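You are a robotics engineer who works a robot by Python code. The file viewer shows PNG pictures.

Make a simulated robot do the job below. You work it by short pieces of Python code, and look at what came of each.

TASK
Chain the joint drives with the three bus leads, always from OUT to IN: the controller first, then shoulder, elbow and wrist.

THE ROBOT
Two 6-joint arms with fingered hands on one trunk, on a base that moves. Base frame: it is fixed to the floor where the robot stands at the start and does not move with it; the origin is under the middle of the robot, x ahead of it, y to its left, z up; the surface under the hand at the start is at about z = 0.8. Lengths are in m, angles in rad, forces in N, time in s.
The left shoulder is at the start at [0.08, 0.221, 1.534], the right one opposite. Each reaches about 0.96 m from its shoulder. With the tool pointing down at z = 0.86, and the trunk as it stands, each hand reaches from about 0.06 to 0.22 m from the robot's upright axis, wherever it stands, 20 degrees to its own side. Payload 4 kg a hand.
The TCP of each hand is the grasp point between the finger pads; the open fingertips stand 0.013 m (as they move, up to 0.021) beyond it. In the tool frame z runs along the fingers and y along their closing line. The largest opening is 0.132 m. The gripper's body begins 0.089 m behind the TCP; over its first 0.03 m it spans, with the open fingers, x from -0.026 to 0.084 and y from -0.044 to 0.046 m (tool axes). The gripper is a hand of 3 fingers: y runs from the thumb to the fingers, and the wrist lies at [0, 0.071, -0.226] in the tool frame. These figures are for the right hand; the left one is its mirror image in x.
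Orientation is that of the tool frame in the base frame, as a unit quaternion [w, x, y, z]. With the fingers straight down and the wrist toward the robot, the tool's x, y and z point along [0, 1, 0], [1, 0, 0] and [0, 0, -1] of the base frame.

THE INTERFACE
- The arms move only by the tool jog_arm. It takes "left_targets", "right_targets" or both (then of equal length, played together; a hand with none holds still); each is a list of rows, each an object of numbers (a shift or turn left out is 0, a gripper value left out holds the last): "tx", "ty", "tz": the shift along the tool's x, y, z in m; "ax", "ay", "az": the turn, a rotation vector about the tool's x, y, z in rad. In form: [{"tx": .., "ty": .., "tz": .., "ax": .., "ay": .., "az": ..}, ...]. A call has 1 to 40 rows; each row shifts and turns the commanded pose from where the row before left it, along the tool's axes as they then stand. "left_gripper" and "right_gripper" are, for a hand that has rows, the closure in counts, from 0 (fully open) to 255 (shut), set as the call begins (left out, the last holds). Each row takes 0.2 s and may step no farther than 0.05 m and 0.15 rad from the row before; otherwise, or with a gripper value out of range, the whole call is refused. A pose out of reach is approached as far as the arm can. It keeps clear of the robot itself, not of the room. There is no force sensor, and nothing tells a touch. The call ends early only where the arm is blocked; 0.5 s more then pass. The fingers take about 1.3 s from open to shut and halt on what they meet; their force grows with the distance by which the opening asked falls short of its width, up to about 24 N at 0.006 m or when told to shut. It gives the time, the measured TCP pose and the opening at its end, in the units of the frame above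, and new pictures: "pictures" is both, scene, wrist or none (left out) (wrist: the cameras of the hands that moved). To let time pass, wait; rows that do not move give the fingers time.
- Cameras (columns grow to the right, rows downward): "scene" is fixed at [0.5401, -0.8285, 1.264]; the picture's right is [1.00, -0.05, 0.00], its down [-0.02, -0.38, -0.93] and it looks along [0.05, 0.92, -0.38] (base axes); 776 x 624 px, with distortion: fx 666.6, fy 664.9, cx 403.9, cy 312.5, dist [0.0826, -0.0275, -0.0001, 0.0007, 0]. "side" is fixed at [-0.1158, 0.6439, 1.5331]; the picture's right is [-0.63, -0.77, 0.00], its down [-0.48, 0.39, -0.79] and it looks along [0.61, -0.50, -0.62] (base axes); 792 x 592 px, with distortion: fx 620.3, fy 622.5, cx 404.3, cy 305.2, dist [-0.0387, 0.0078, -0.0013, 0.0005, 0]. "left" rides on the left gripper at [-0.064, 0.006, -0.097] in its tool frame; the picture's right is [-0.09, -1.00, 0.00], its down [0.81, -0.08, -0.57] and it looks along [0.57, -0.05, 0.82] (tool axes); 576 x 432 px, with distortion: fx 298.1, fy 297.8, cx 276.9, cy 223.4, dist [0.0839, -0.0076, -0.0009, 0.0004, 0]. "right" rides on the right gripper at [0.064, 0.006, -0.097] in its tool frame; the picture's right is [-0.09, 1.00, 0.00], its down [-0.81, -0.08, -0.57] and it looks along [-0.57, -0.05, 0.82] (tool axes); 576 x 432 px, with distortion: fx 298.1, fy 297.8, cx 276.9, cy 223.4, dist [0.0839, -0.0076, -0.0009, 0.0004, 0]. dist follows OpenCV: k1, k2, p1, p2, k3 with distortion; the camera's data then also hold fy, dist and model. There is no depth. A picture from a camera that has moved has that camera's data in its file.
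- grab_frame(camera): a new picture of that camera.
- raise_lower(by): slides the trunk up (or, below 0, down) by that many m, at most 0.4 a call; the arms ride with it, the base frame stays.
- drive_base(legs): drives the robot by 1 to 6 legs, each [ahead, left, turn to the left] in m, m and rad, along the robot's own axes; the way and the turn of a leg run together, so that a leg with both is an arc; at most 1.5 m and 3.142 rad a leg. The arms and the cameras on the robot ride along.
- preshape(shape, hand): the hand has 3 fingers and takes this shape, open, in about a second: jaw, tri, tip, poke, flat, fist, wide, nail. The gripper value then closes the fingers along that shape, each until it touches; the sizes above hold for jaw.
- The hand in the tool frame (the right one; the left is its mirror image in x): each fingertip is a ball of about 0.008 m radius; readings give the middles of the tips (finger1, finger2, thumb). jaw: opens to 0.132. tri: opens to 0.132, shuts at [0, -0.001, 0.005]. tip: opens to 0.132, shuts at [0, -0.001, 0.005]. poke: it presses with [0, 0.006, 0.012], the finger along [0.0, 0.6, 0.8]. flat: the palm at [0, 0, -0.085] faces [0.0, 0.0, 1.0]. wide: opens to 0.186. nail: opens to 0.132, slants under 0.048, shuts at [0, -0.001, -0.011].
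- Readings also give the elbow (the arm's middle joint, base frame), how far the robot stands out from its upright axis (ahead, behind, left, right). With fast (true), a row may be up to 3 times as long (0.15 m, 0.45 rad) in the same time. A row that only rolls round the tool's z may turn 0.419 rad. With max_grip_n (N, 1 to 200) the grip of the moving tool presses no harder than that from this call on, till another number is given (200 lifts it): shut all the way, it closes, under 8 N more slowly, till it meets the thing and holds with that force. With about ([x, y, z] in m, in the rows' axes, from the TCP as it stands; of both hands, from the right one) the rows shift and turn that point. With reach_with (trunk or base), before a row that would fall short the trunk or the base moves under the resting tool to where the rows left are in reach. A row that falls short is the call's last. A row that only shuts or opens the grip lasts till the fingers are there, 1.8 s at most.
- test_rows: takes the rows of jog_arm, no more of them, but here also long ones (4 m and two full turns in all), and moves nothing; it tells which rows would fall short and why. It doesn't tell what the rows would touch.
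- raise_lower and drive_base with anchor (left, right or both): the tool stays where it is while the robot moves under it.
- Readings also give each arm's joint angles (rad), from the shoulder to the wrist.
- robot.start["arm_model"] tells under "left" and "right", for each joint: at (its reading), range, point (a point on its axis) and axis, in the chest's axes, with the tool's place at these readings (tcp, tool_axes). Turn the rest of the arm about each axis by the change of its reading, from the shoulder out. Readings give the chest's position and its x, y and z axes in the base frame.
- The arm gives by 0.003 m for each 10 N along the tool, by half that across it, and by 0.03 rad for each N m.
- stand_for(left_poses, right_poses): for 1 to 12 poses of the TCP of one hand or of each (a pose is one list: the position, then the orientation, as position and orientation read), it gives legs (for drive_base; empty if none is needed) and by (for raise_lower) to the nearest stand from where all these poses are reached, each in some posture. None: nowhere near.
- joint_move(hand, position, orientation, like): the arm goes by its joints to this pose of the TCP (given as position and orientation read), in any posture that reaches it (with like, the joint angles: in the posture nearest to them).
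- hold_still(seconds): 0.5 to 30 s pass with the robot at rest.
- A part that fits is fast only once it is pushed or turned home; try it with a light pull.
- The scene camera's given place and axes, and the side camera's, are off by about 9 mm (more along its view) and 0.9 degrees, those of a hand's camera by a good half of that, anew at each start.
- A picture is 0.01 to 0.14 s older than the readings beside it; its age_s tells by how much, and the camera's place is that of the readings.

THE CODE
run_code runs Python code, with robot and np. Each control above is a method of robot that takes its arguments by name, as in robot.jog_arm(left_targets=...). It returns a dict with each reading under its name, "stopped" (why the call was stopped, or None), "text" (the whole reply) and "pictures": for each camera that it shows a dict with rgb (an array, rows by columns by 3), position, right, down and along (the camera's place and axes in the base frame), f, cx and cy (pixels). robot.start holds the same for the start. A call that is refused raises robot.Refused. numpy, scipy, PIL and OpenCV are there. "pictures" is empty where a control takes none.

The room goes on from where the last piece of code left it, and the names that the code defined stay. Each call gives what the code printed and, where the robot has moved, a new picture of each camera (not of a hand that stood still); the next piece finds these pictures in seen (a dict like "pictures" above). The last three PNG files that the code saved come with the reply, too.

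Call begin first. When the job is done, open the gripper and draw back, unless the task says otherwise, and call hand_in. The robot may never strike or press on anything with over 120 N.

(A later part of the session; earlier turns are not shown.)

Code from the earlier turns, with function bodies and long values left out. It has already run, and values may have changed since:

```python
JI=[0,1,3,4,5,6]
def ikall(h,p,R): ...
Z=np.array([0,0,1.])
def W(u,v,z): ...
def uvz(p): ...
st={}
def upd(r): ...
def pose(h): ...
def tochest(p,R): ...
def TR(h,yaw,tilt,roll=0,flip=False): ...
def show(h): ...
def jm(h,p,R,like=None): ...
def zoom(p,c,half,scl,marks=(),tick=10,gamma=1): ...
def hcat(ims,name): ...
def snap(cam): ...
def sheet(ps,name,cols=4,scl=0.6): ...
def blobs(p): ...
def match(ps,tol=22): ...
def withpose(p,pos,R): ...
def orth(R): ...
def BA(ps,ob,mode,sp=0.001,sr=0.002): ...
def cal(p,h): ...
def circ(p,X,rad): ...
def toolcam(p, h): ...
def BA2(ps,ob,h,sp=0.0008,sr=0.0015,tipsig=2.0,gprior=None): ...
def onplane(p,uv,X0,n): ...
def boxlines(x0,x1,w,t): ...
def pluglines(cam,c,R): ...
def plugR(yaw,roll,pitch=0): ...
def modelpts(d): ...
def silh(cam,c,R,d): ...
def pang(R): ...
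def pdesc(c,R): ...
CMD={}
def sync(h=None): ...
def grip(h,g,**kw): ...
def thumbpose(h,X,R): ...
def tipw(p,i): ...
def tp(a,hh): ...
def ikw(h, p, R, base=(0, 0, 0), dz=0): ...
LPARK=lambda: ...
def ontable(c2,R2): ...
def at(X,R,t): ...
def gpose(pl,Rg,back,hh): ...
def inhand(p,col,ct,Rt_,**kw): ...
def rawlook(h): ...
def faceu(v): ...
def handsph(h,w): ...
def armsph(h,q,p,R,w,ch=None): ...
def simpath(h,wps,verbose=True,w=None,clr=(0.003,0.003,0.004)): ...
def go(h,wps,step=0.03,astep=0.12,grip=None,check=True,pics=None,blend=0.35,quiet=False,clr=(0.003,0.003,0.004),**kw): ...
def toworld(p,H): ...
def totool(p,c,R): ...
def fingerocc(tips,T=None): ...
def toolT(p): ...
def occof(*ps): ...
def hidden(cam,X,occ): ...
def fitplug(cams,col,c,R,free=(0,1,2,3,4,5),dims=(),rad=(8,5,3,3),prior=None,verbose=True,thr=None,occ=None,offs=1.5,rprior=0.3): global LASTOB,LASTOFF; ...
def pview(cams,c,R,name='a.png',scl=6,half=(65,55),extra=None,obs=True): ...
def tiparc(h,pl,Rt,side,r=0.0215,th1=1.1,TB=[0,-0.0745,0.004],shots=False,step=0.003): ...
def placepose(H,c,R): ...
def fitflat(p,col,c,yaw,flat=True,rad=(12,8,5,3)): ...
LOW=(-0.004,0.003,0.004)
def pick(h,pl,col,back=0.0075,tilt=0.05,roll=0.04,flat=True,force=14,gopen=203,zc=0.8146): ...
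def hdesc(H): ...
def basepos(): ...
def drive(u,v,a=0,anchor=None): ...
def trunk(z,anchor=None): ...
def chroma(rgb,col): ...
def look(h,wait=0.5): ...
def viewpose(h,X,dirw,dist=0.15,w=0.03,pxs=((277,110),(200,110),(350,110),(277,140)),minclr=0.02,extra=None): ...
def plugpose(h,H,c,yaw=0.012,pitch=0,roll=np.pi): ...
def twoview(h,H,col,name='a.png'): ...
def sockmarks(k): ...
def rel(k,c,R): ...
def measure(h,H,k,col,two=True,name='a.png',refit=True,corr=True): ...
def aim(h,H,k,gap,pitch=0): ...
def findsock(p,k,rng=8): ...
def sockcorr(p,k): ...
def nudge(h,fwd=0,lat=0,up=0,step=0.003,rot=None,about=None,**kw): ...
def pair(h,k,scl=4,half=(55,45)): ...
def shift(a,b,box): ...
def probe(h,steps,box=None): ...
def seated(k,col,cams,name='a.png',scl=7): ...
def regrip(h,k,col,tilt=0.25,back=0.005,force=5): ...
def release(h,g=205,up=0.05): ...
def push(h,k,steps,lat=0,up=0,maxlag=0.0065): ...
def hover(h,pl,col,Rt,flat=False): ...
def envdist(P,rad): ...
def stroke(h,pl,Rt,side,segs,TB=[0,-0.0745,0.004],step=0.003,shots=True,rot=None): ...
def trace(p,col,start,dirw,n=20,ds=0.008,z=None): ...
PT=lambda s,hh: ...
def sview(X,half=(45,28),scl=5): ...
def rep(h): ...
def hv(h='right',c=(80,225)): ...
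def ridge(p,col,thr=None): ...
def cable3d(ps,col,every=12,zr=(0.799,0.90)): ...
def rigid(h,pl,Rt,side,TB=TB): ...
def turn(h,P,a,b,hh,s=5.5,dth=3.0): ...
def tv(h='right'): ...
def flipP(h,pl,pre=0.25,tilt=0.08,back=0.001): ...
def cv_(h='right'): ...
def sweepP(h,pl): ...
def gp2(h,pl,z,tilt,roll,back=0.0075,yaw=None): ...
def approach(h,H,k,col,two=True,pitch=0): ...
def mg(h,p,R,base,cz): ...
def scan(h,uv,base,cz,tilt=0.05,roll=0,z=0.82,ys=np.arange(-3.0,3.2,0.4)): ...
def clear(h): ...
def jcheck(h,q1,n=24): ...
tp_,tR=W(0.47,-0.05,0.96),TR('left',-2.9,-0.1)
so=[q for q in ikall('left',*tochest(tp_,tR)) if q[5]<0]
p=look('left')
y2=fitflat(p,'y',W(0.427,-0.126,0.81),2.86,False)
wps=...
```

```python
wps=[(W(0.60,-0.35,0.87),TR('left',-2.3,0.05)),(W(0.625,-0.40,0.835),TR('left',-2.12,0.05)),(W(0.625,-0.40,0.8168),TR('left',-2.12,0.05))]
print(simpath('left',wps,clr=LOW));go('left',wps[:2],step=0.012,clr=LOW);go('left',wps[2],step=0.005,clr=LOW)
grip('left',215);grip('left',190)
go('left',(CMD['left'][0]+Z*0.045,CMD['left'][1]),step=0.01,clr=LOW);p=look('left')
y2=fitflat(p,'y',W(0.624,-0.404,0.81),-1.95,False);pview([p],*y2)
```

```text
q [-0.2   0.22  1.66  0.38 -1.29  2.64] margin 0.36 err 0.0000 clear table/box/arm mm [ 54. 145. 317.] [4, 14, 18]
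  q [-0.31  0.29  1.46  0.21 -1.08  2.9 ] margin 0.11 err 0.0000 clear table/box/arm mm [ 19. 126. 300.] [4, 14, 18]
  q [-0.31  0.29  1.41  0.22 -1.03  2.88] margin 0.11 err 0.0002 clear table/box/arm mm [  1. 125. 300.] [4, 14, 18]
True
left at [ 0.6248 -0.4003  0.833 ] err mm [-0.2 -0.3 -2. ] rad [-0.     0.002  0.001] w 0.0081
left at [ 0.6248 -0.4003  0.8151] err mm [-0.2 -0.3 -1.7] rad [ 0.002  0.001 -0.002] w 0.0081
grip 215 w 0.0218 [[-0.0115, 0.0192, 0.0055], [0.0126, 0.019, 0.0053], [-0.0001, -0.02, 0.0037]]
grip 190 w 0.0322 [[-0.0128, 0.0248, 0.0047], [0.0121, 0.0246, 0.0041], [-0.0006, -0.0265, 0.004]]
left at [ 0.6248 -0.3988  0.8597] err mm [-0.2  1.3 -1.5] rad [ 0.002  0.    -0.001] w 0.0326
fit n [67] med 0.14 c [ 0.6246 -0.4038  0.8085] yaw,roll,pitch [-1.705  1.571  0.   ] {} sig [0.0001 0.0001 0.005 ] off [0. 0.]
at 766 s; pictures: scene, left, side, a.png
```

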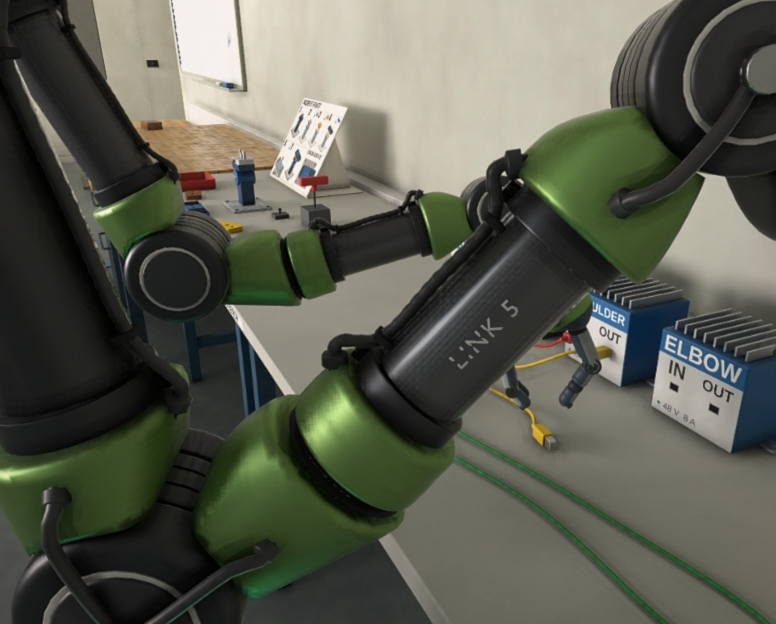

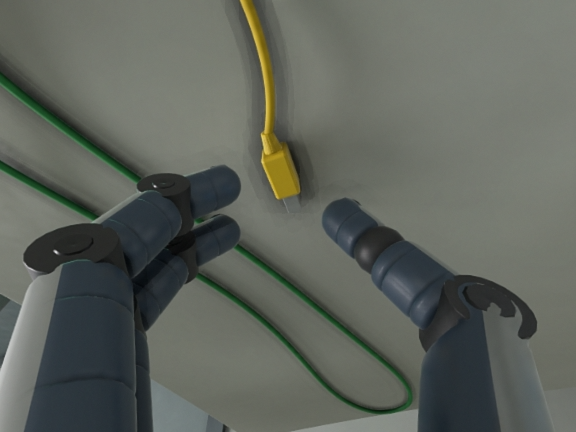

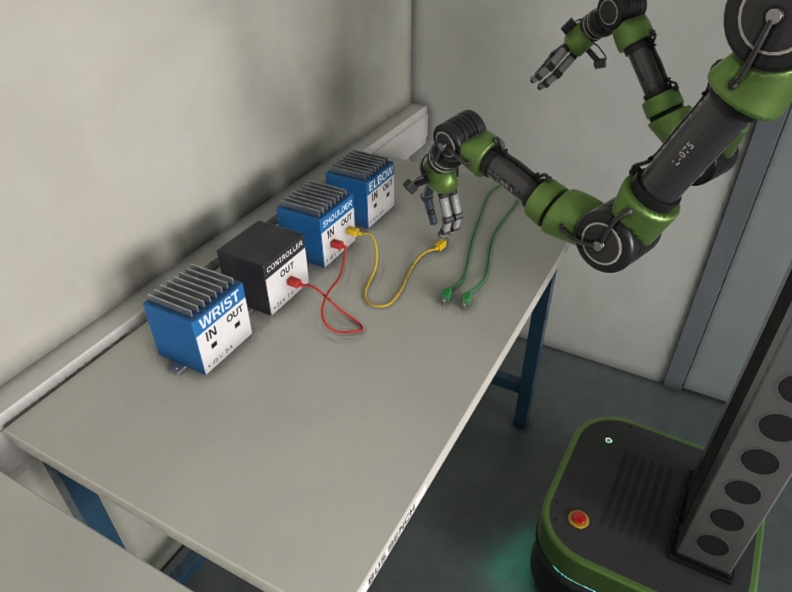

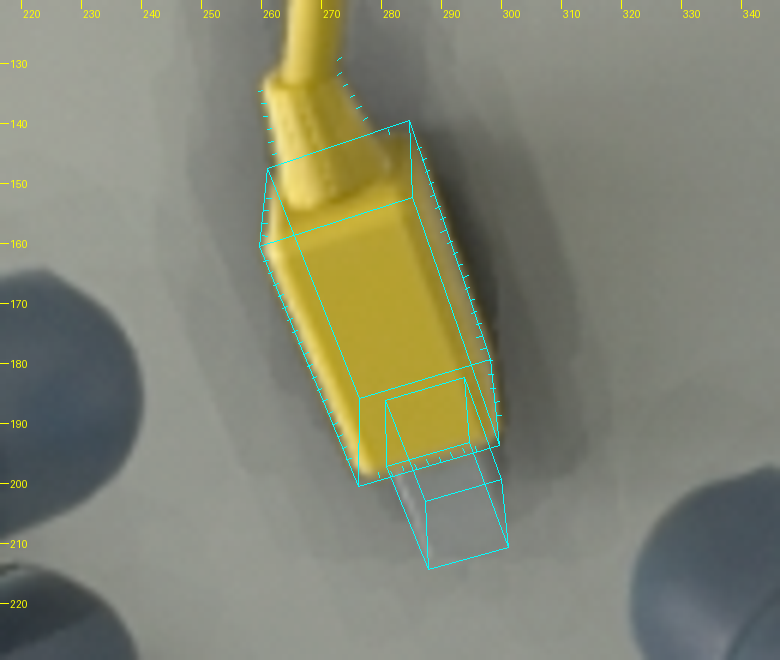

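```python
go('left',(W(0.60,-0.34,0.98),TR('left',-2.3,0.15)),quiet=True)
P=flipP('left',y2)
for base,cz in (((0.026,-0.424,0),1.383),((0.06,-0.424,0),1.37),((0.06,-0.36,0),1.37),((0.06,-0.3,0),1.37)):
    print(base,'pick',[np.round(q[JI],2).tolist() for q in ikw('left',*P(0),base=base,dz=cz-1.533) if q[5]<0])
    for uv,y in (((0.66,-0.40),-0.7),((0.66,-0.40),-0.4),((0.66,-0.36),-0.2)):
        P2=flipP('left',(W(*uv,0.8085),plugR(y,np.pi/2)))
        print('   ',uv,y,[[np.round(q[JI],2).tolist() for q in ikw('left',*P2(t),base=base,dz=cz-1.533) if q[5]<0] for t in (20,58)])
```

```text
(0.026, -0.424, 0) pick [[-0.39, 0.12, 1.57, -0.22, -0.76, -2.78]]
    (0.66, -0.4) -0.7 [[[-0.4, 0.49, 1.13, -0.56, -1.39, -1.8]], [[-0.14, 0.86, 0.4, 0.09, -1.24, -2.1]]]
    (0.66, -0.4) -0.4 [[[-0.41, 0.53, 1.06, -0.6, -1.54, -1.52]], [[-0.13, 0.63, 0.83, 0.08, -1.42, -1.8]]]
    (0.66, -0.36) -0.2 [[[-0.35, 0.51, 1.1, -0.6, -1.63, -1.42]], [[-0.06, 0.52, 1.02, 0.07, -1.49, -1.66]]]
(0.06, -0.424, 0) pick [[-0.43, 0.04, 1.7, -0.24, -0.82, -2.75]]
    (0.66, -0.4) -0.7 [[[-0.43, 0.4, 1.32, -0.55, -1.48, -1.83]], [[-0.15, 0.63, 0.87, 0.09, -1.48, -2.07]]]
    (0.66, -0.4) -0.4 [[[-0.44, 0.43, 1.27, -0.6, -1.64, -1.56]], [[-0.14, 0.49, 1.1, 0.08, -1.55, -1.78]]]
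    (0.66, -0.36) -0.2 [[[-0.38, 0.41, 1.3, -0.61, -1.73, -1.45]], [[-0.06, 0.4, 1.25, 0.07, -1.6, -1.65]]]
(0.06, -0.36, 0) pick [[-0.56, 0.12, 1.61, -0.38, -0.85, -2.57]]
    (0.66, -0.4) -0.7 [[[-0.53, 0.49, 1.18, -0.58, -1.5, -1.71]], [[-0.26, 0.69, 0.76, 0.08, -1.43, -1.97]]]
    (0.66, -0.4) -0.4 [[[-0.54, 0.53, 1.11, -0.6, -1.65, -1.44]], [[-0.25, 0.54, 1.03, 0.07, -1.52, -1.67]]]
    (0.66, -0.36) -0.2 [[[-0.48, 0.49, 1.17, -0.6, -1.75, -1.34]], [[-0.18, 0.42, 1.21, 0.06, -1.58, -1.53]]]
(0.06, -0.3, 0) pick [[-0.67, 0.22, 1.49, -0.49, -0.87, -2.43]]
    (0.66, -0.4) -0.7 [[[-0.62, 0.6, 0.99, -0.59, -1.48, -1.6]], [[-0.35, 0.79, 0.57, 0.08, -1.33, -1.88]]]
    (0.66, -0.4) -0.4 [[[-0.63, 0.65, 0.9, -0.6, -1.63, -1.32]], [[-0.35, 0.6, 0.91, 0.07, -1.46, -1.57]]]
    (0.66, -0.36) -0.2 [[[-0.57, 0.6, 0.99, -0.59, -1.74, -1.22]], [[-0.29, 0.47, 1.14, 0.06, -1.54, -1.43]]]
at 767 s; pictures: scene, left, side
```

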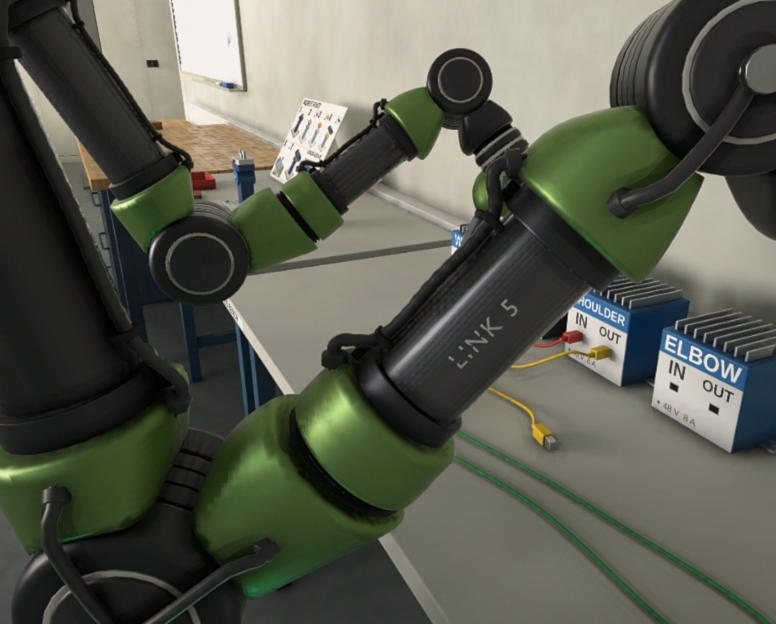

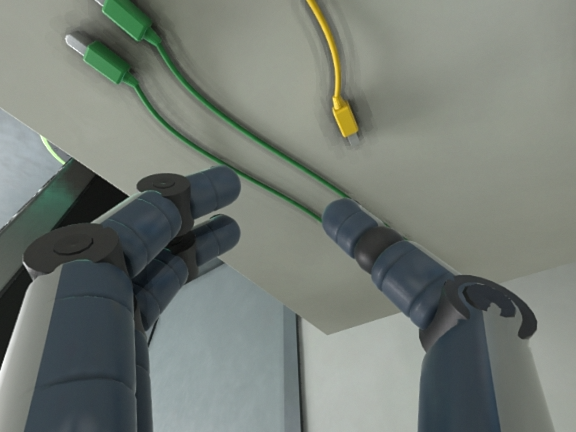

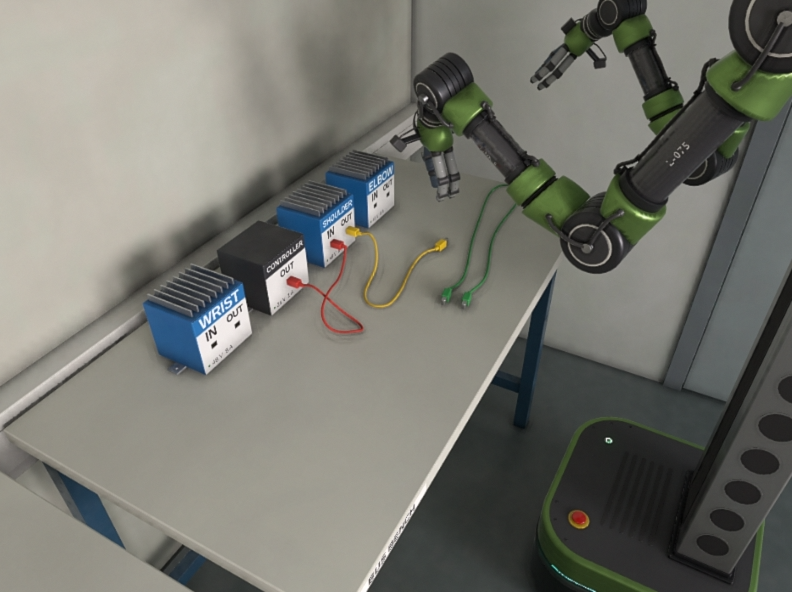

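```python
drive(0.06,-0.42);trunk(1.372);clear('right')
tp_,tR=W(0.61,-0.36,0.96),TR('left',-1.4,0.2)
so=[q for q in ikall('left',*tochest(tp_,tR)) if q[5]<0];print(np.round(so,2));jcheck('left',so[0])
```

```text
base [ 0.0648 -0.4131 -0.009 ] chest z 1.3828
chest z 1.3729
right v range -0.853 -0.594 table 0.207 box 0.127
[[-0.32  0.2   0.    1.99 -0.17 -1.49 -2.62]]
joint path clear table/box/arm [0.142 0.088 0.272] tcp box [ 0.61 -0.44  0.96] [ 0.76 -0.29  1.07]
at 770 s; pictures: scene, right, left, side
```

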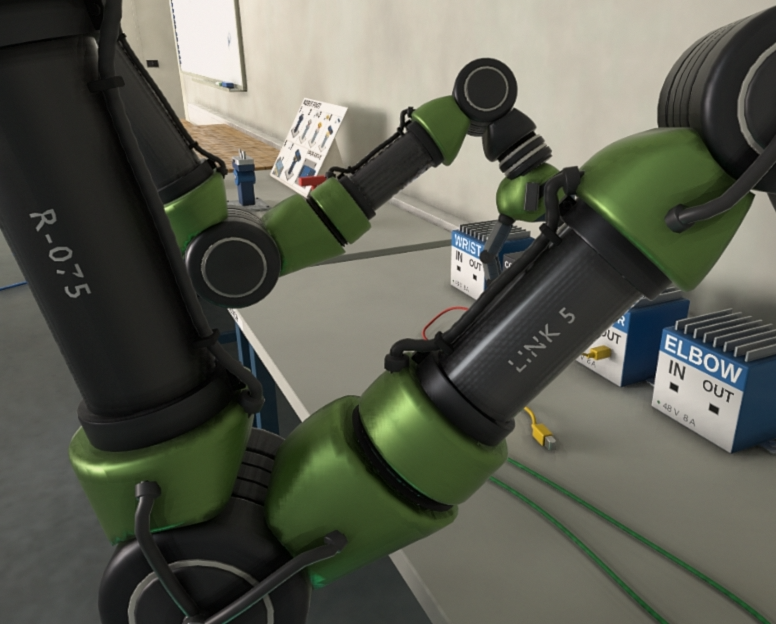

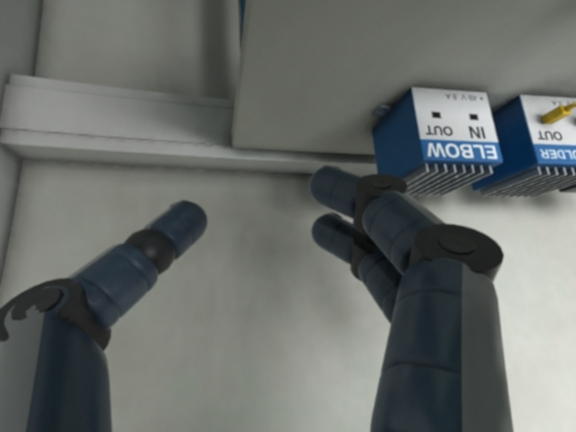

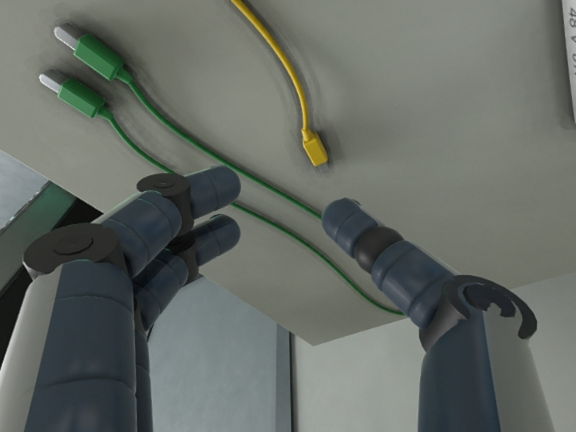

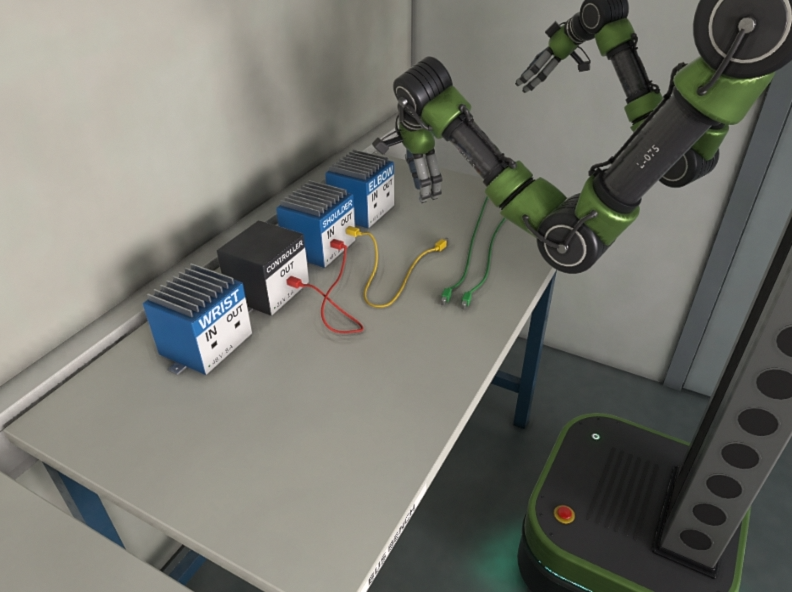

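```python
go('left',(W(0.55,-0.34,1.01),TR('left',-2.3,0.15)),quiet=True)
tp_,tR=W(0.56,-0.36,1.0),TR('left',-1.4,0.2)
so=[q for q in ikall('left',*tochest(tp_,tR)) if q[5]<0];jcheck('left',so[0]);jm('left',tp_,tR,like=so[0]);sync()
def slant(h,pl,col):
    P=flipP(h,pl)
    go(h,P(0,0,22),grip=197,quiet=True,step=0.02);p=look(h,0.7)
    pl=fitflat(p,col,pl[0],pang(pl[1])[0],False,rad=(10,6,3));P=flipP(h,pl)
    go(h,P(0,0,10),grip=212,step=0.005,quiet=True,blend=0.5);p=look(h,0.8)
    pl=fitflat(p,col,pl[0],pang(pl[1])[0],False,rad=(5,3));Tp,TRr=toolT(p);corr=CMD[h][0]-Tp;print('corr',uvz(corr))
    corr[2]=0;pl=(pl[0]+0.6*corr,pl[1]);P=flipP(h,pl)
    go(h,P(0),step=0.003,clr=LOW,blend=0);ims=[cv_(h)]
    grip(h,255,max_grip_n=5);upd(robot.hold_still(seconds=0.6));ims.append(cv_(h))
    return pl,ims
go('left',P(0,0,60),quiet=True)
y2,ims=slant('left',y2,'y');hcat(ims,'a.png')
```

```text
joint path clear table/box/arm [0.182 0.167 0.26 ] tcp box [ 0.55 -0.44  1.  ] [ 0.69 -0.29  1.11]
like [-0.36  0.15  0.    2.2  -0.2  -1.65 -2.62]
left uvz [ 0.5611 -0.3597  1.0008] z-axis [ 0.0318 -0.1989 -0.9795] x [ 0.1698 -0.9647  0.2015] q [-0.365  0.145  2.21  -0.202 -1.655 -2.613] w 0.0326
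fit n [75] med 0.13 c [ 0.6243 -0.4026  0.8085] yaw,roll,pitch [-1.701  1.571  0.   ] {} sig [0.0001 0.0001 0.0039] off [0. 0.]
fit n [65] med 0.26 c [ 0.6238 -0.4044  0.8085] yaw,roll,pitch [-1.701  1.571  0.   ] {} sig [0.0001 0.0001 0.0043] off [0. 0.]
corr [0.0003 0.0008 0.001 ]
left at [ 0.6223 -0.4031  0.821 ] err mm [-0.1 -0.7  0.4] rad [ 0.003 -0.001  0.004] w 0.0223
grip 255 w 0.0106 [[-0.0115, 0.0132, 0.0048], [0.0115, 0.0131, 0.0053], [0.0003, -0.0153, 0.0043]]
at 785 s; pictures: scene, left, side, a.png
```

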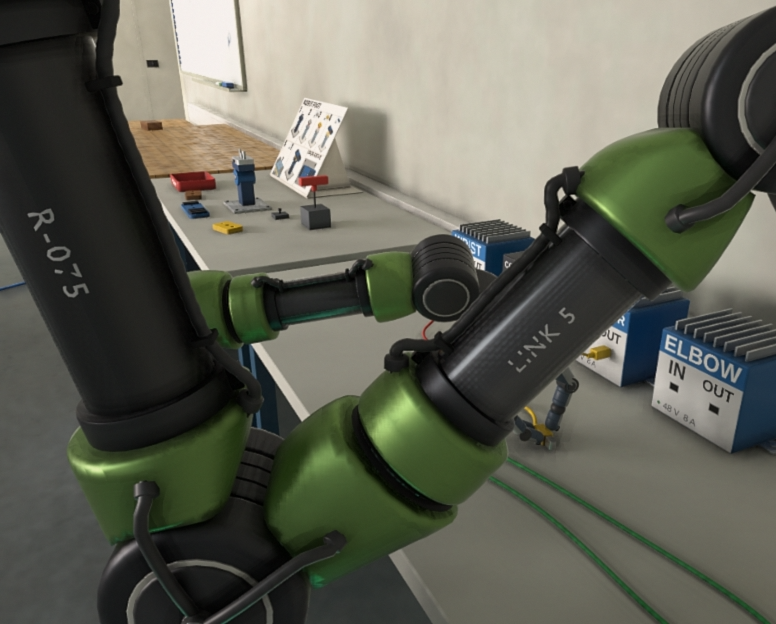

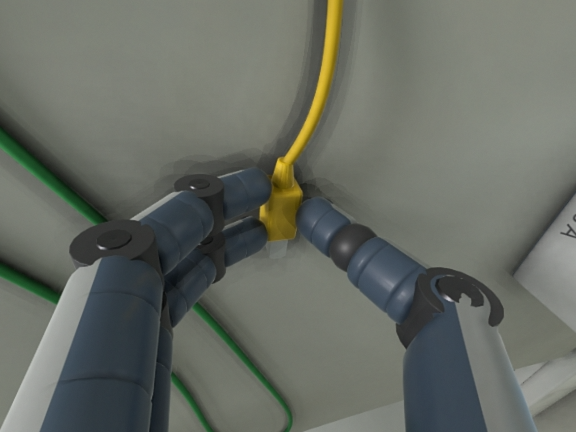

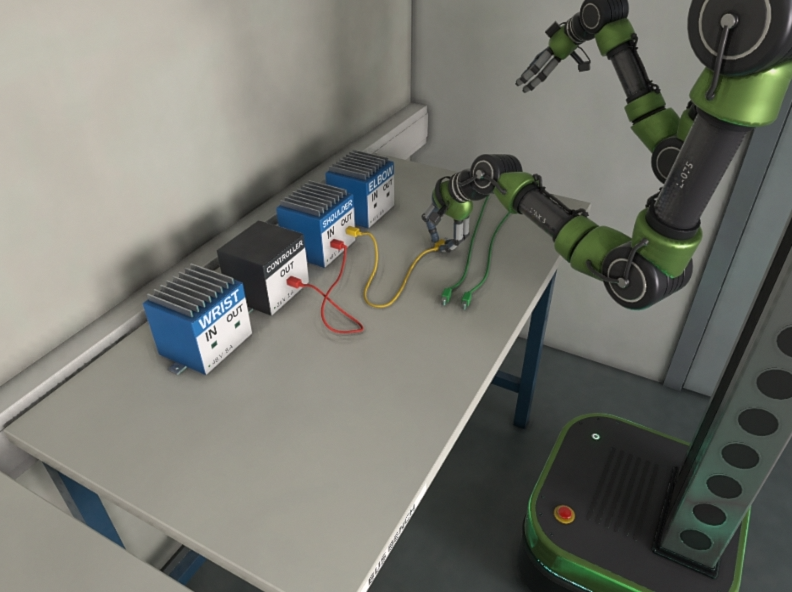

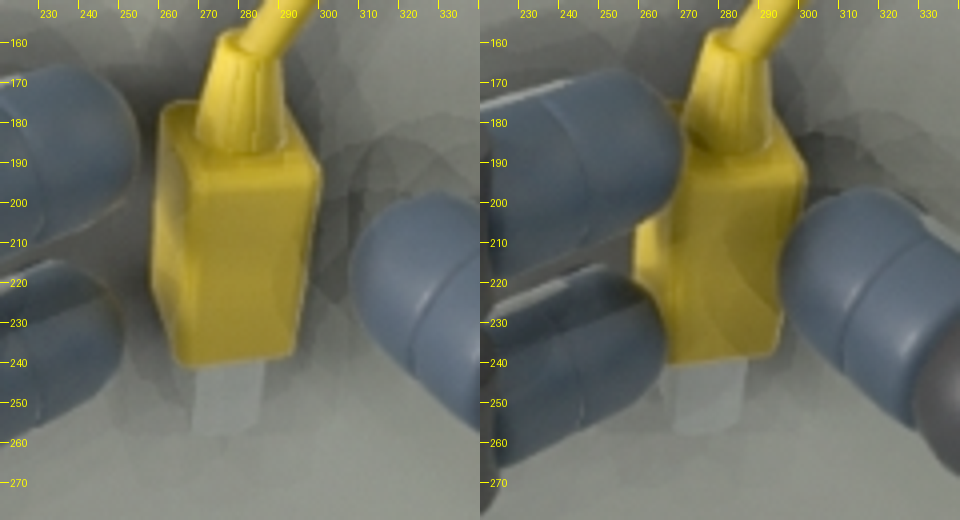

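```python
P=flipP('left',y2)
y2n=(W(0.668,-0.40,0.8085),plugR(-0.1,np.pi/2));P2=flipP('left',y2n)
Pm=flipP('left',(W(0.645,-0.415,0.8085),plugR(-0.9,np.pi/2)))
wps=[P(10,0,5),P(20,0,10),Pm(25,0,10),P2(30,0,9),P2(40,0,3),P2(52,0,0.5),P2(58,0,1.2)]
print(simpath('left',wps,clr=(-0.005,0.003,0.004)))
go('left',wps[:4],step=0.005,astep=0.1,clr=LOW,blend=0.3);ims=[cv_('left')]
go('left',wps[4:],step=0.003,astep=0.07,check=False,blend=0);ims.append(cv_('left'))
grip('left',228);ims.append(cv_('left'));hcat(ims,'a.png')
```

```text
q [-0.41  0.15  1.63 -0.16 -1.03 -2.8 ] margin 0.20 err 0.0000 clear table/box/arm mm [  6. 125. 291.] [4, 2, 20]
  q [-0.38  0.27  1.53 -0.09 -1.2  -2.84] margin 0.16 err 0.0000 clear table/box/arm mm [ 13. 114. 292.] [4, 2, 18]
  q [-0.42  0.39  1.36 -0.42 -1.45 -2.03] margin 0.16 err 0.0000 clear table/box/arm mm [ 15. 104. 269.] [0, 12, 17]
  q [-0.37  0.46  1.25 -0.43 -1.75 -1.33] margin 0.16 err 0.0000 clear table/box/arm mm [ 13. 104. 270.] [0, 12, 17]
  q [-0.28  0.43  1.28 -0.26 -1.69 -1.37] margin 0.16 err 0.0000 clear table/box/arm mm [  4. 108. 296.] [0, 12, 18]
  q [-0.19  0.41  1.26 -0.05 -1.61 -1.43] margin 0.16 err 0.0000 clear table/box/arm mm [ -2. 101. 312.] [0, 16, 18]
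  q [-0.14  0.4   1.24  0.06 -1.58 -1.47] margin 0.16 err 0.0000 clear table/box/arm mm [ -3.  98. 324.] [0, 16, 18]
True
left at [ 0.6684 -0.391   0.8302] err mm [ 0.8 -0.4 -1. ] rad [-0.001 -0.001  0.005] w 0.0002
left at [ 0.6676 -0.3817  0.8198] err mm [-1.  -0.8  0.2] rad [ 0.003  0.002 -0.   ] w 0.0002
grip 228 w 0.0152 [[-0.0125, 0.0153, 0.005], [0.0125, 0.0153, 0.0051], [0.0001, -0.0158, 0.0027]]
at 793 s; pictures: scene, left, side, a.png
```

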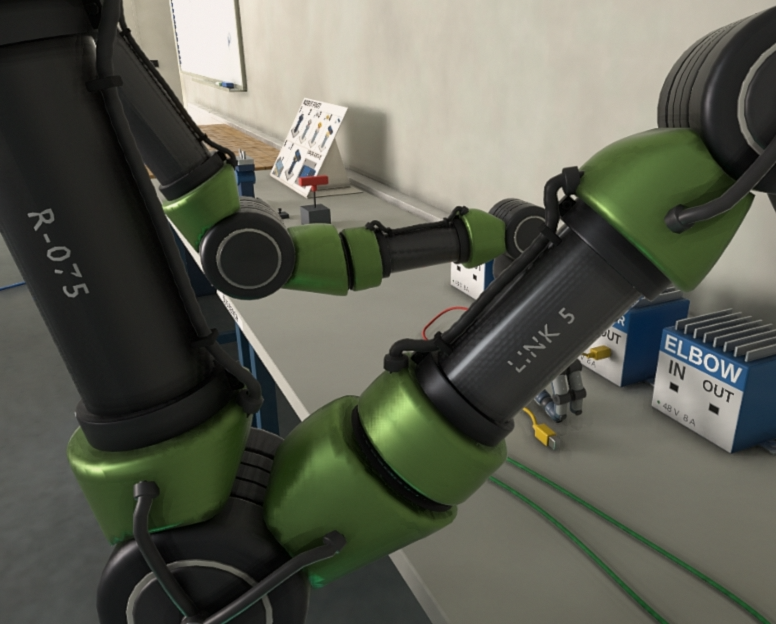

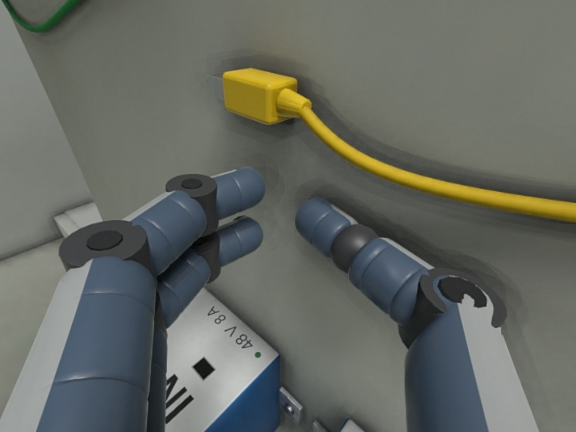

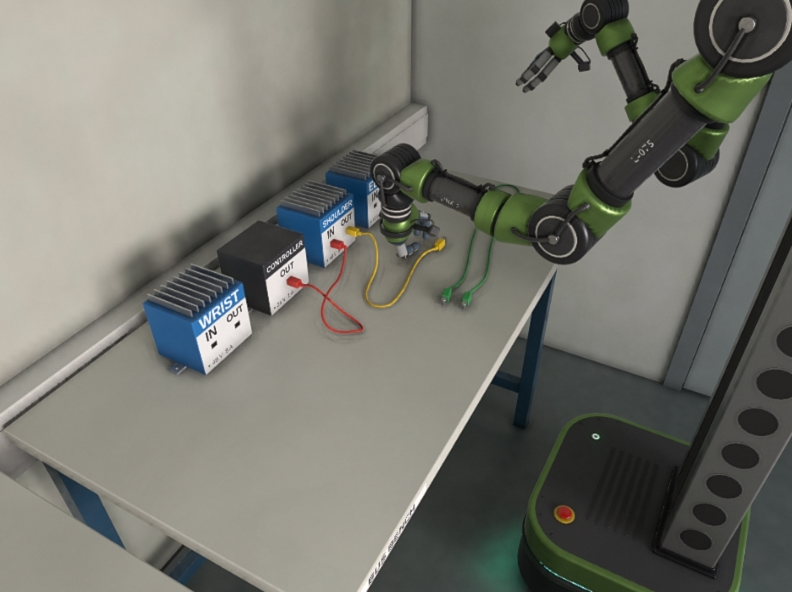

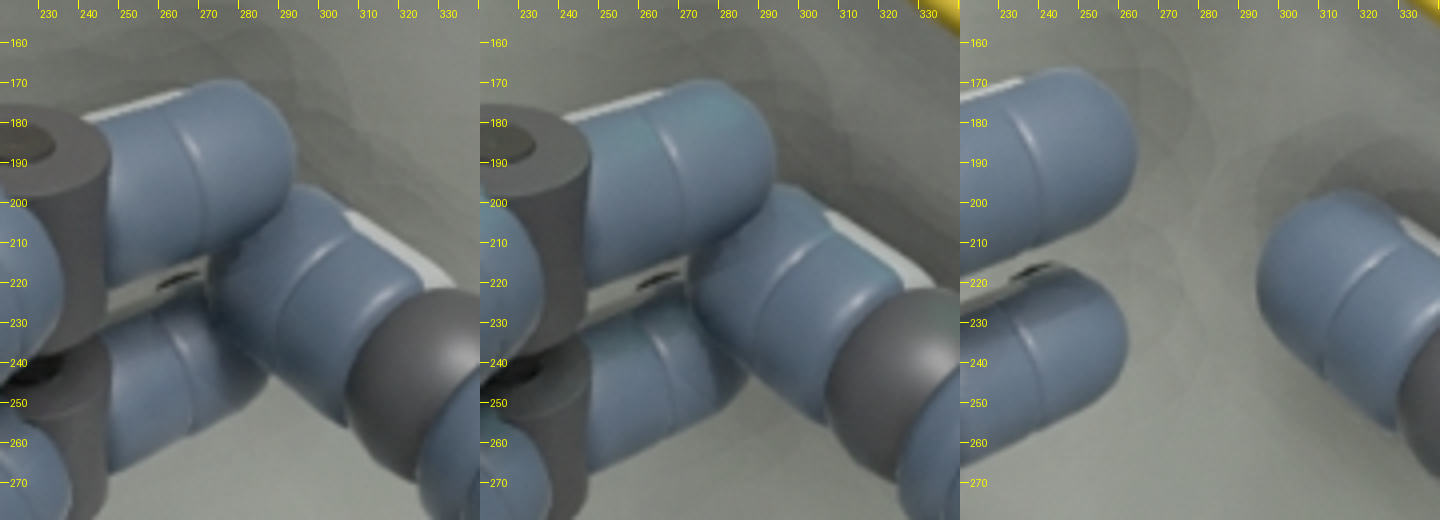

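```python
go('left',[(CMD['left'][0]+Z*0.04,CMD['left'][1]),(W(0.64,-0.39,0.87),TR('left',-0.9,0.1)),(W(0.626,-0.40,0.85),TR('left',-1.6,0.05))],step=0.015,clr=LOW,quiet=True);grip('left',190)
p=look('left');a=fitflat(p,'y',y2[0],-1.65,False);b=fitflat(p,'y',y2[0],-1.65,True);pview([p],*a,obs=False)
```

```text
grip 190 w 0.0326 [[-0.012, 0.0245, 0.005], [0.0115, 0.0253, 0.0045], [-0.0006, -0.0258, 0.0041]]
fit n [68] med 0.26 c [ 0.6274 -0.4049  0.8085] yaw,roll,pitch [-1.599  1.571  0.   ] {} sig [0.0001 0.0001 0.0048] off [0. 0.]
fit n [68] med 1.38 c [ 0.6274 -0.4064  0.8075] yaw,roll,pitch [-1.601  3.142  0.   ] {} sig [0.0002 0.0001 0.0139] off [0. 0.]
at 799 s; pictures: scene, left, side, a.png
```

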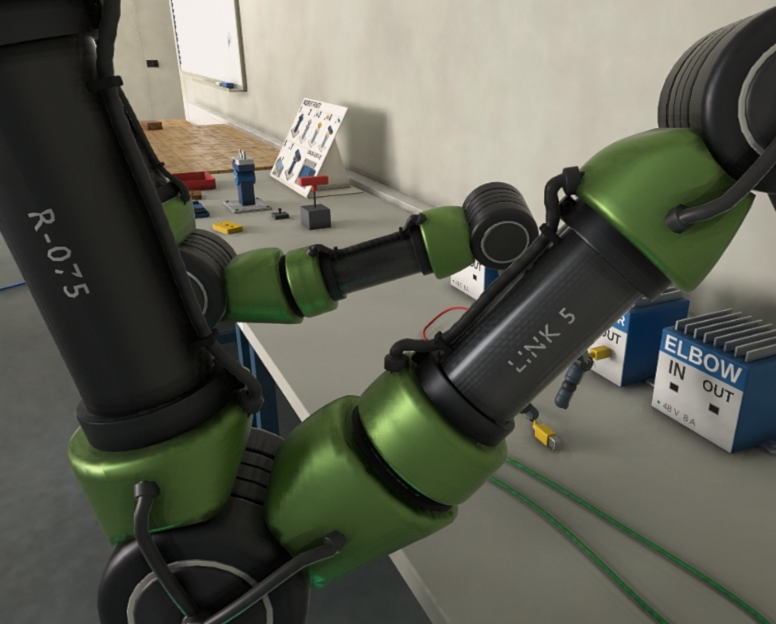

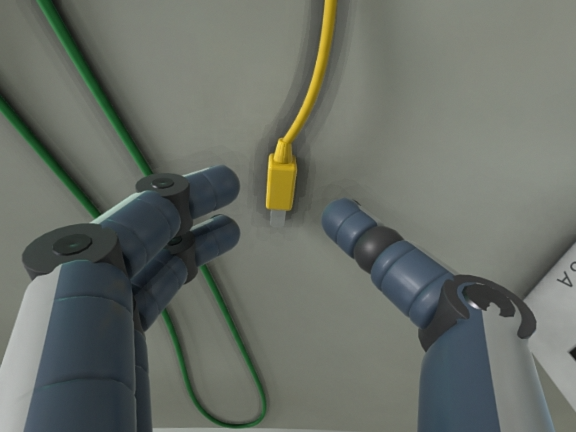

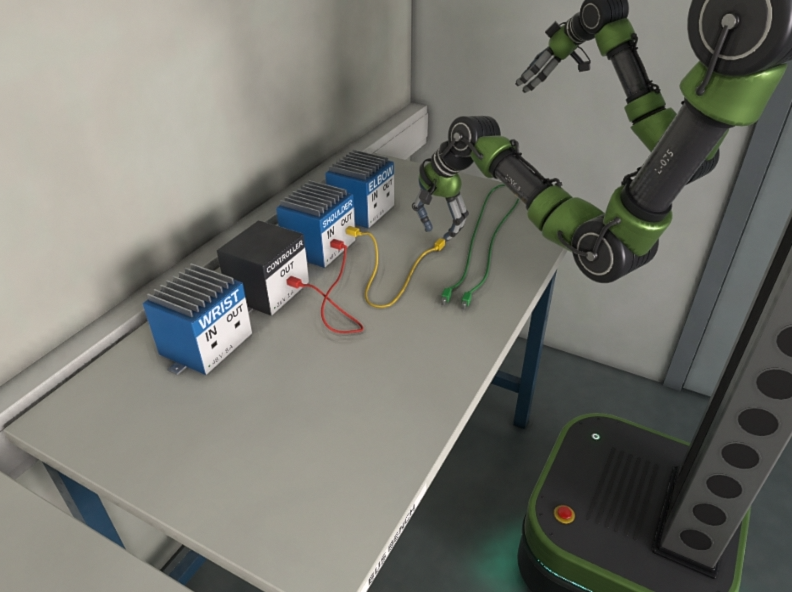

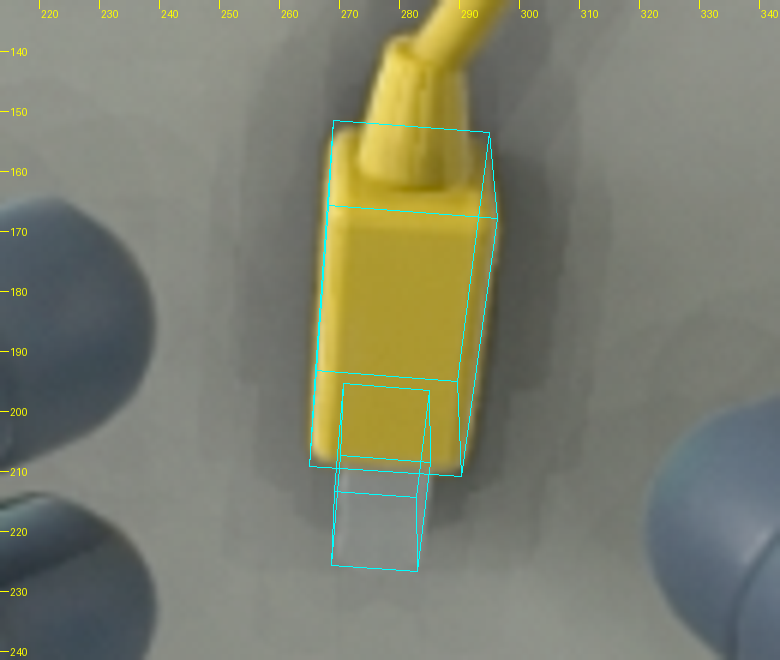

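```python
y2=a
HL=pick('left',y2,'y',back=0.004,roll=0,flat=False,force=12,gopen=205,zc=0.8160)
print(st['left_grip_width'])
wps=[(W(0.635,-0.425,0.835),TR('left',-1.0,0.05)),(W(0.665,-0.425,0.828),TR('left',-0.4,0.05)),(W(0.70,-0.40,0.826),TR('left',0.0,0.05)),(W(0.70,-0.40,0.817),TR('left',0.0,0.05))]
print(simpath('left',wps,clr=LOW))
go('left',wps[:3],step=0.01,clr=LOW);go('left',wps[3],step=0.004,clr=LOW)
grip('left',215);grip('left',190)
go('left',(CMD['left'][0]+Z*0.035,CMD['left'][1]),step=0.01,clr=LOW);p=look('left')
y2=fitflat(p,'y',W(0.703,-0.402,0.81),-0.1,False);pview([p],*y2,'b.png')
```

```text
fit n [74] med 0.35 c [ 0.6275 -0.407   0.8085] yaw,roll,pitch [-1.603  1.571  0.   ] {} sig [0.0001 0.0001 0.0048] off [0. 0.]
corr [-0.0005  0.0026  0.    ]
left at [ 0.6252 -0.4024  0.8149] err mm [-1.6 -1.3 -1.1] rad [-0.003 -0.    -0.005] w 0.0252
grip 255 w 0.0107 [[-0.0113, 0.013, 0.0051], [0.0128, 0.0135, 0.0051], [0.0002, -0.0118, 0.0026]]
expected in hand [ 5.  -1.3  6.5]
left at [ 0.6255 -0.402   0.8501] err mm [-1.3 -0.8 -0.9] rad [-0.002 -0.002 -0.005] w 0.0105
[[-0.0113, 0.013, 0.0051], [0.012, 0.0145, 0.0047], [0.0002, -0.0118, 0.0026]] 0.0105
in hand c [4.3 0.9 5.5] axis [ 0.992 -0.128 -0.003] wide [ 0.007  0.08  -0.997]
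0.0105
  q [-0.53  0.32  1.45 -0.6  -1.41 -2.02] margin 0.38 err 0.0000 clear table/box/arm mm [ 19. 120. 225.] [4, 2, 17]
  q [-0.53  0.52  1.12 -0.7  -1.67 -1.48] margin 0.33 err 0.0000 clear table/box/arm mm [ 12. 110. 200.] [4, 12, 17]
  q [-0.46  0.71  0.79 -0.65 -1.77 -1.13] margin 0.24 err 0.0000 clear table/box/arm mm [ 10.  80. 204.] [4, 10, 17]
  q [-0.46  0.71  0.75 -0.64 -1.74 -1.11] margin 0.24 err 0.0001 clear table/box/arm mm [  1.  80. 230.] [4, 10, 17]
True
left at [ 0.7009 -0.4003  0.8265] err mm [ 0.9 -0.3  0.5] rad [0.003 0.003 0.001] w 0.0105
left at [ 0.6994 -0.4001  0.8175] err mm [-0.6 -0.1  0.5] rad [ 0.001 -0.003  0.007] w 0.0105
grip 215 w 0.0222 [[-0.012, 0.0188, 0.0052], [0.0116, 0.0189, 0.005], [0.0001, -0.0202, 0.0042]]
grip 190 w 0.0337 [[-0.0124, 0.0241, 0.0051], [0.0125, 0.0243, 0.005], [0.0001, -0.0253, 0.0036]]
left at [ 0.6996 -0.3983  0.8518] err mm [-0.2  1.8 -0.4] rad [-0.001 -0.002  0.004] w 0.0337
fit n [67] med 0.17 c [ 0.7073 -0.4015  0.8085] yaw,roll,pitch [-0.28   1.571  0.   ] {} sig [0.0001 0.0001 0.0046] off [0. 0.]
at 816 s; pictures: scene, left, side, a.png, b.png
```

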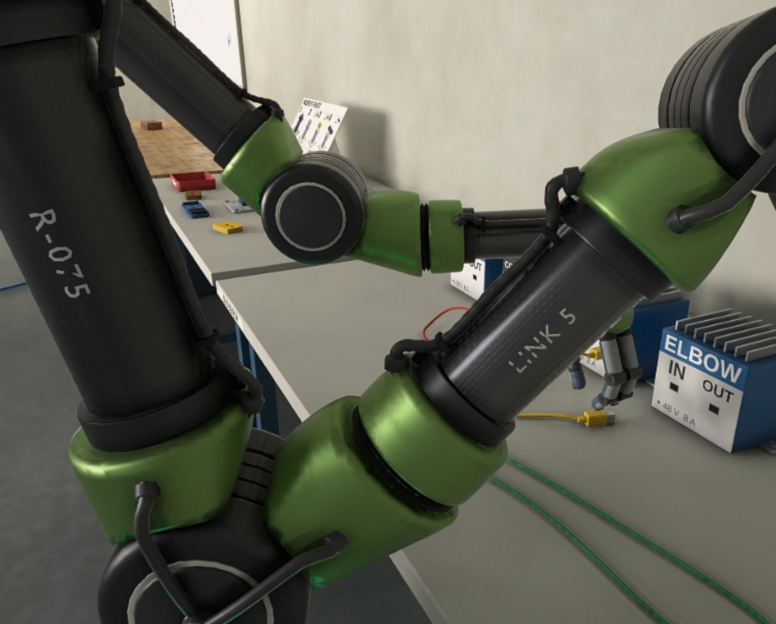

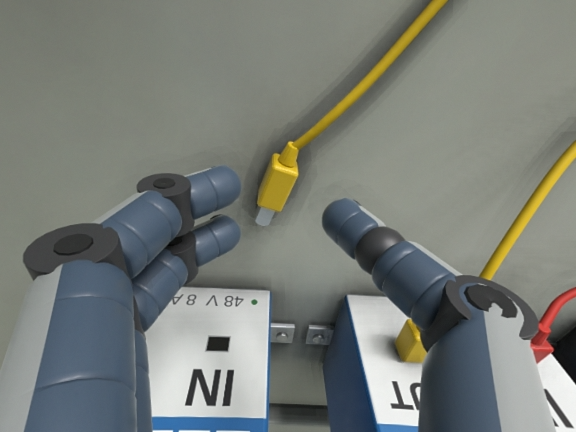

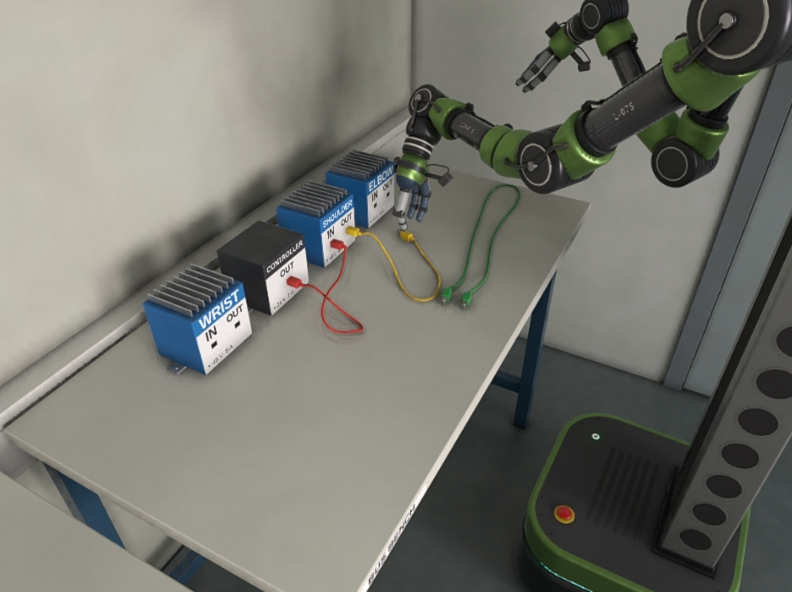

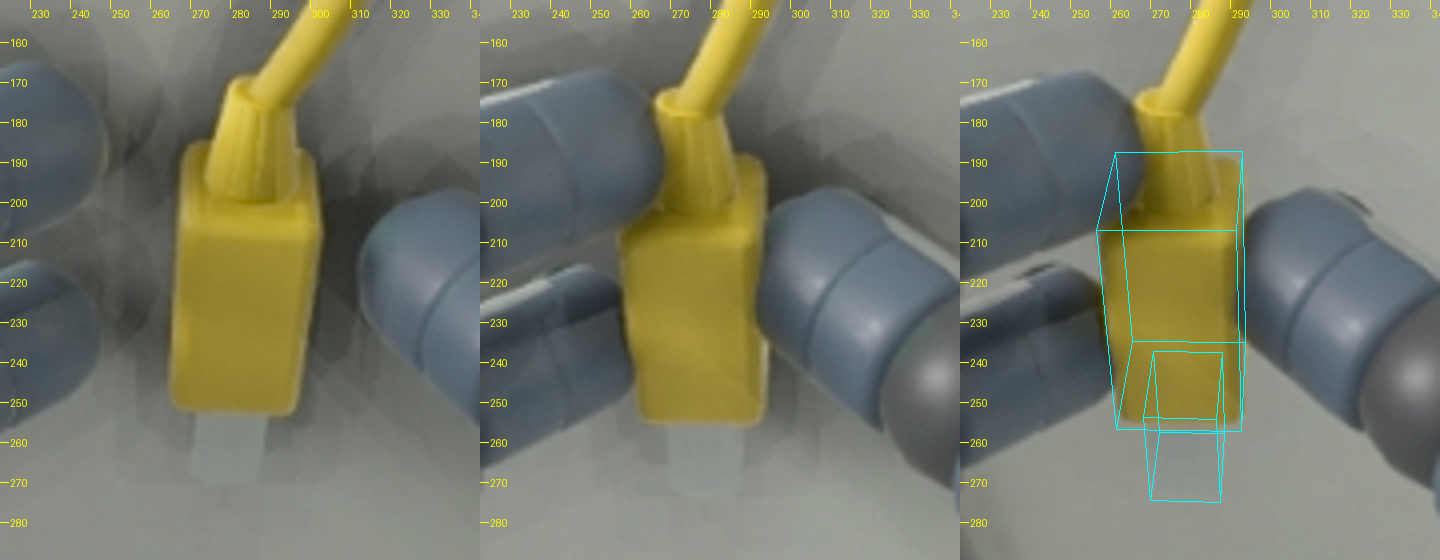

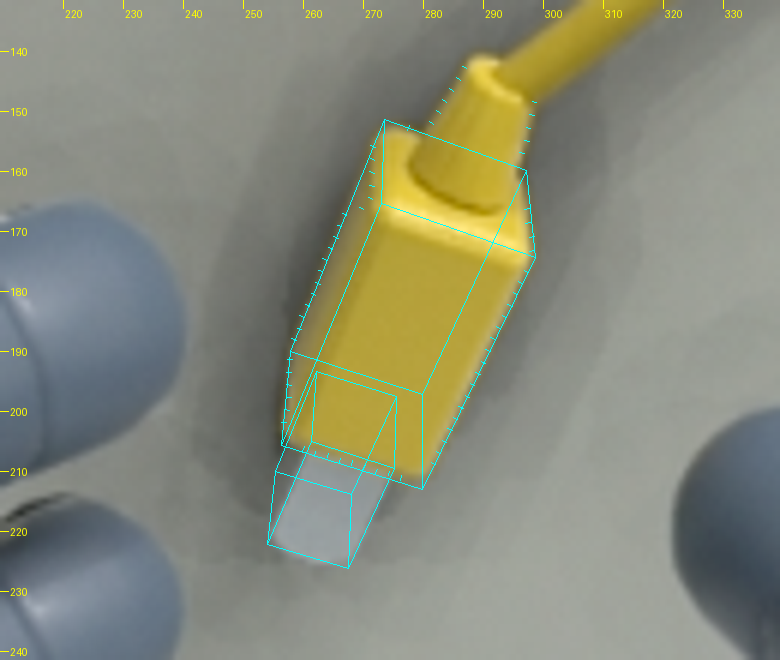

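```python
P=flipP('left',y2)
for base,cz in (((0.065,-0.413,0),1.373),((0.065,-0.413,0),1.335),((0.065,-0.47,0),1.335),((0.09,-0.45,0),1.335)):
    print(base,cz,[[np.round(q[JI],2).tolist() for q in ikw('left',*P(t),base=base,dz=cz-1.533) if q[5]<0] for t in (0,58)])
```

```text
(0.065, -0.413, 0) 1.373 [[[-0.57, 0.7, 0.71, -0.92, -1.65, -1.22]], [[-0.15, 0.6, 0.91, 0.07, -1.46, -1.66]]]
(0.065, -0.413, 0) 1.335 [[[-0.57, 0.67, 0.88, -0.94, -1.73, -1.34]], [[-0.15, 0.59, 1.05, 0.07, -1.58, -1.65]]]
(0.065, -0.47, 0) 1.335 [[[-0.48, 0.56, 1.07, -0.95, -1.71, -1.45]], [[-0.05, 0.57, 1.08, 0.08, -1.61, -1.74]]]
(0.09, -0.45, 0) 1.335 [[[-0.54, 0.52, 1.14, -0.95, -1.77, -1.44]], [[-0.09, 0.49, 1.21, 0.07, -1.65, -1.7]]]
at 816 s; pictures: none, as the robot has not moved
```

```python
trunk(1.345,anchor='left')
y2,ims=slant('left',y2,'y');P=flipP('left',y2)
for a,b in ((0,20),(20,40),(40,52)):
    go('left',[P(t) for t in np.linspace(a,b,6)[1:]],blend=0,check=False);ims.append(cv_('left'))
    if st['left_grip_width']<0.004: break
sheet(ims,'a.png',3,1)
```

```text
chest z 1.3444
fit n [74] med 0.16 c [ 0.7071 -0.4012  0.8085] yaw,roll,pitch [-0.282  1.571  0.   ] {} sig [0.0001 0.0001 0.0041] off [0. 0.]
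fit n [79] med 0.2 c [ 0.7057 -0.4016  0.8085] yaw,roll,pitch [-0.283  1.571  0.   ] {} sig [0.0001 0.     0.0039] off [0. 0.]
corr [-0.0001  0.0008  0.0016]
left at [ 0.7037 -0.4023  0.8204] err mm [-0.2  0.2 -0.2] rad [-0.    -0.003  0.002] w 0.0233
grip 255 w 0.0123 [[-0.0118, 0.0143, 0.005], [0.012, 0.0141, 0.004], [0.0003, -0.013, 0.0031]]
left at [ 0.7069 -0.3943  0.8244] err mm [1.  1.2 2.1] rad [-0.003 -0.004  0.002] w 0.0097
left at [ 0.709  -0.3887  0.8223] err mm [ 1.  -0.3  0.9] rad [ 0.005 -0.003  0.003] w 0.0078
left at [ 0.7095 -0.3844  0.8208] err mm [ 0.3 -0.1  1.2] rad [ 0.004 -0.003 -0.002] w 0.0077
at 828 s; pictures: scene, right, left, side, a.png
```

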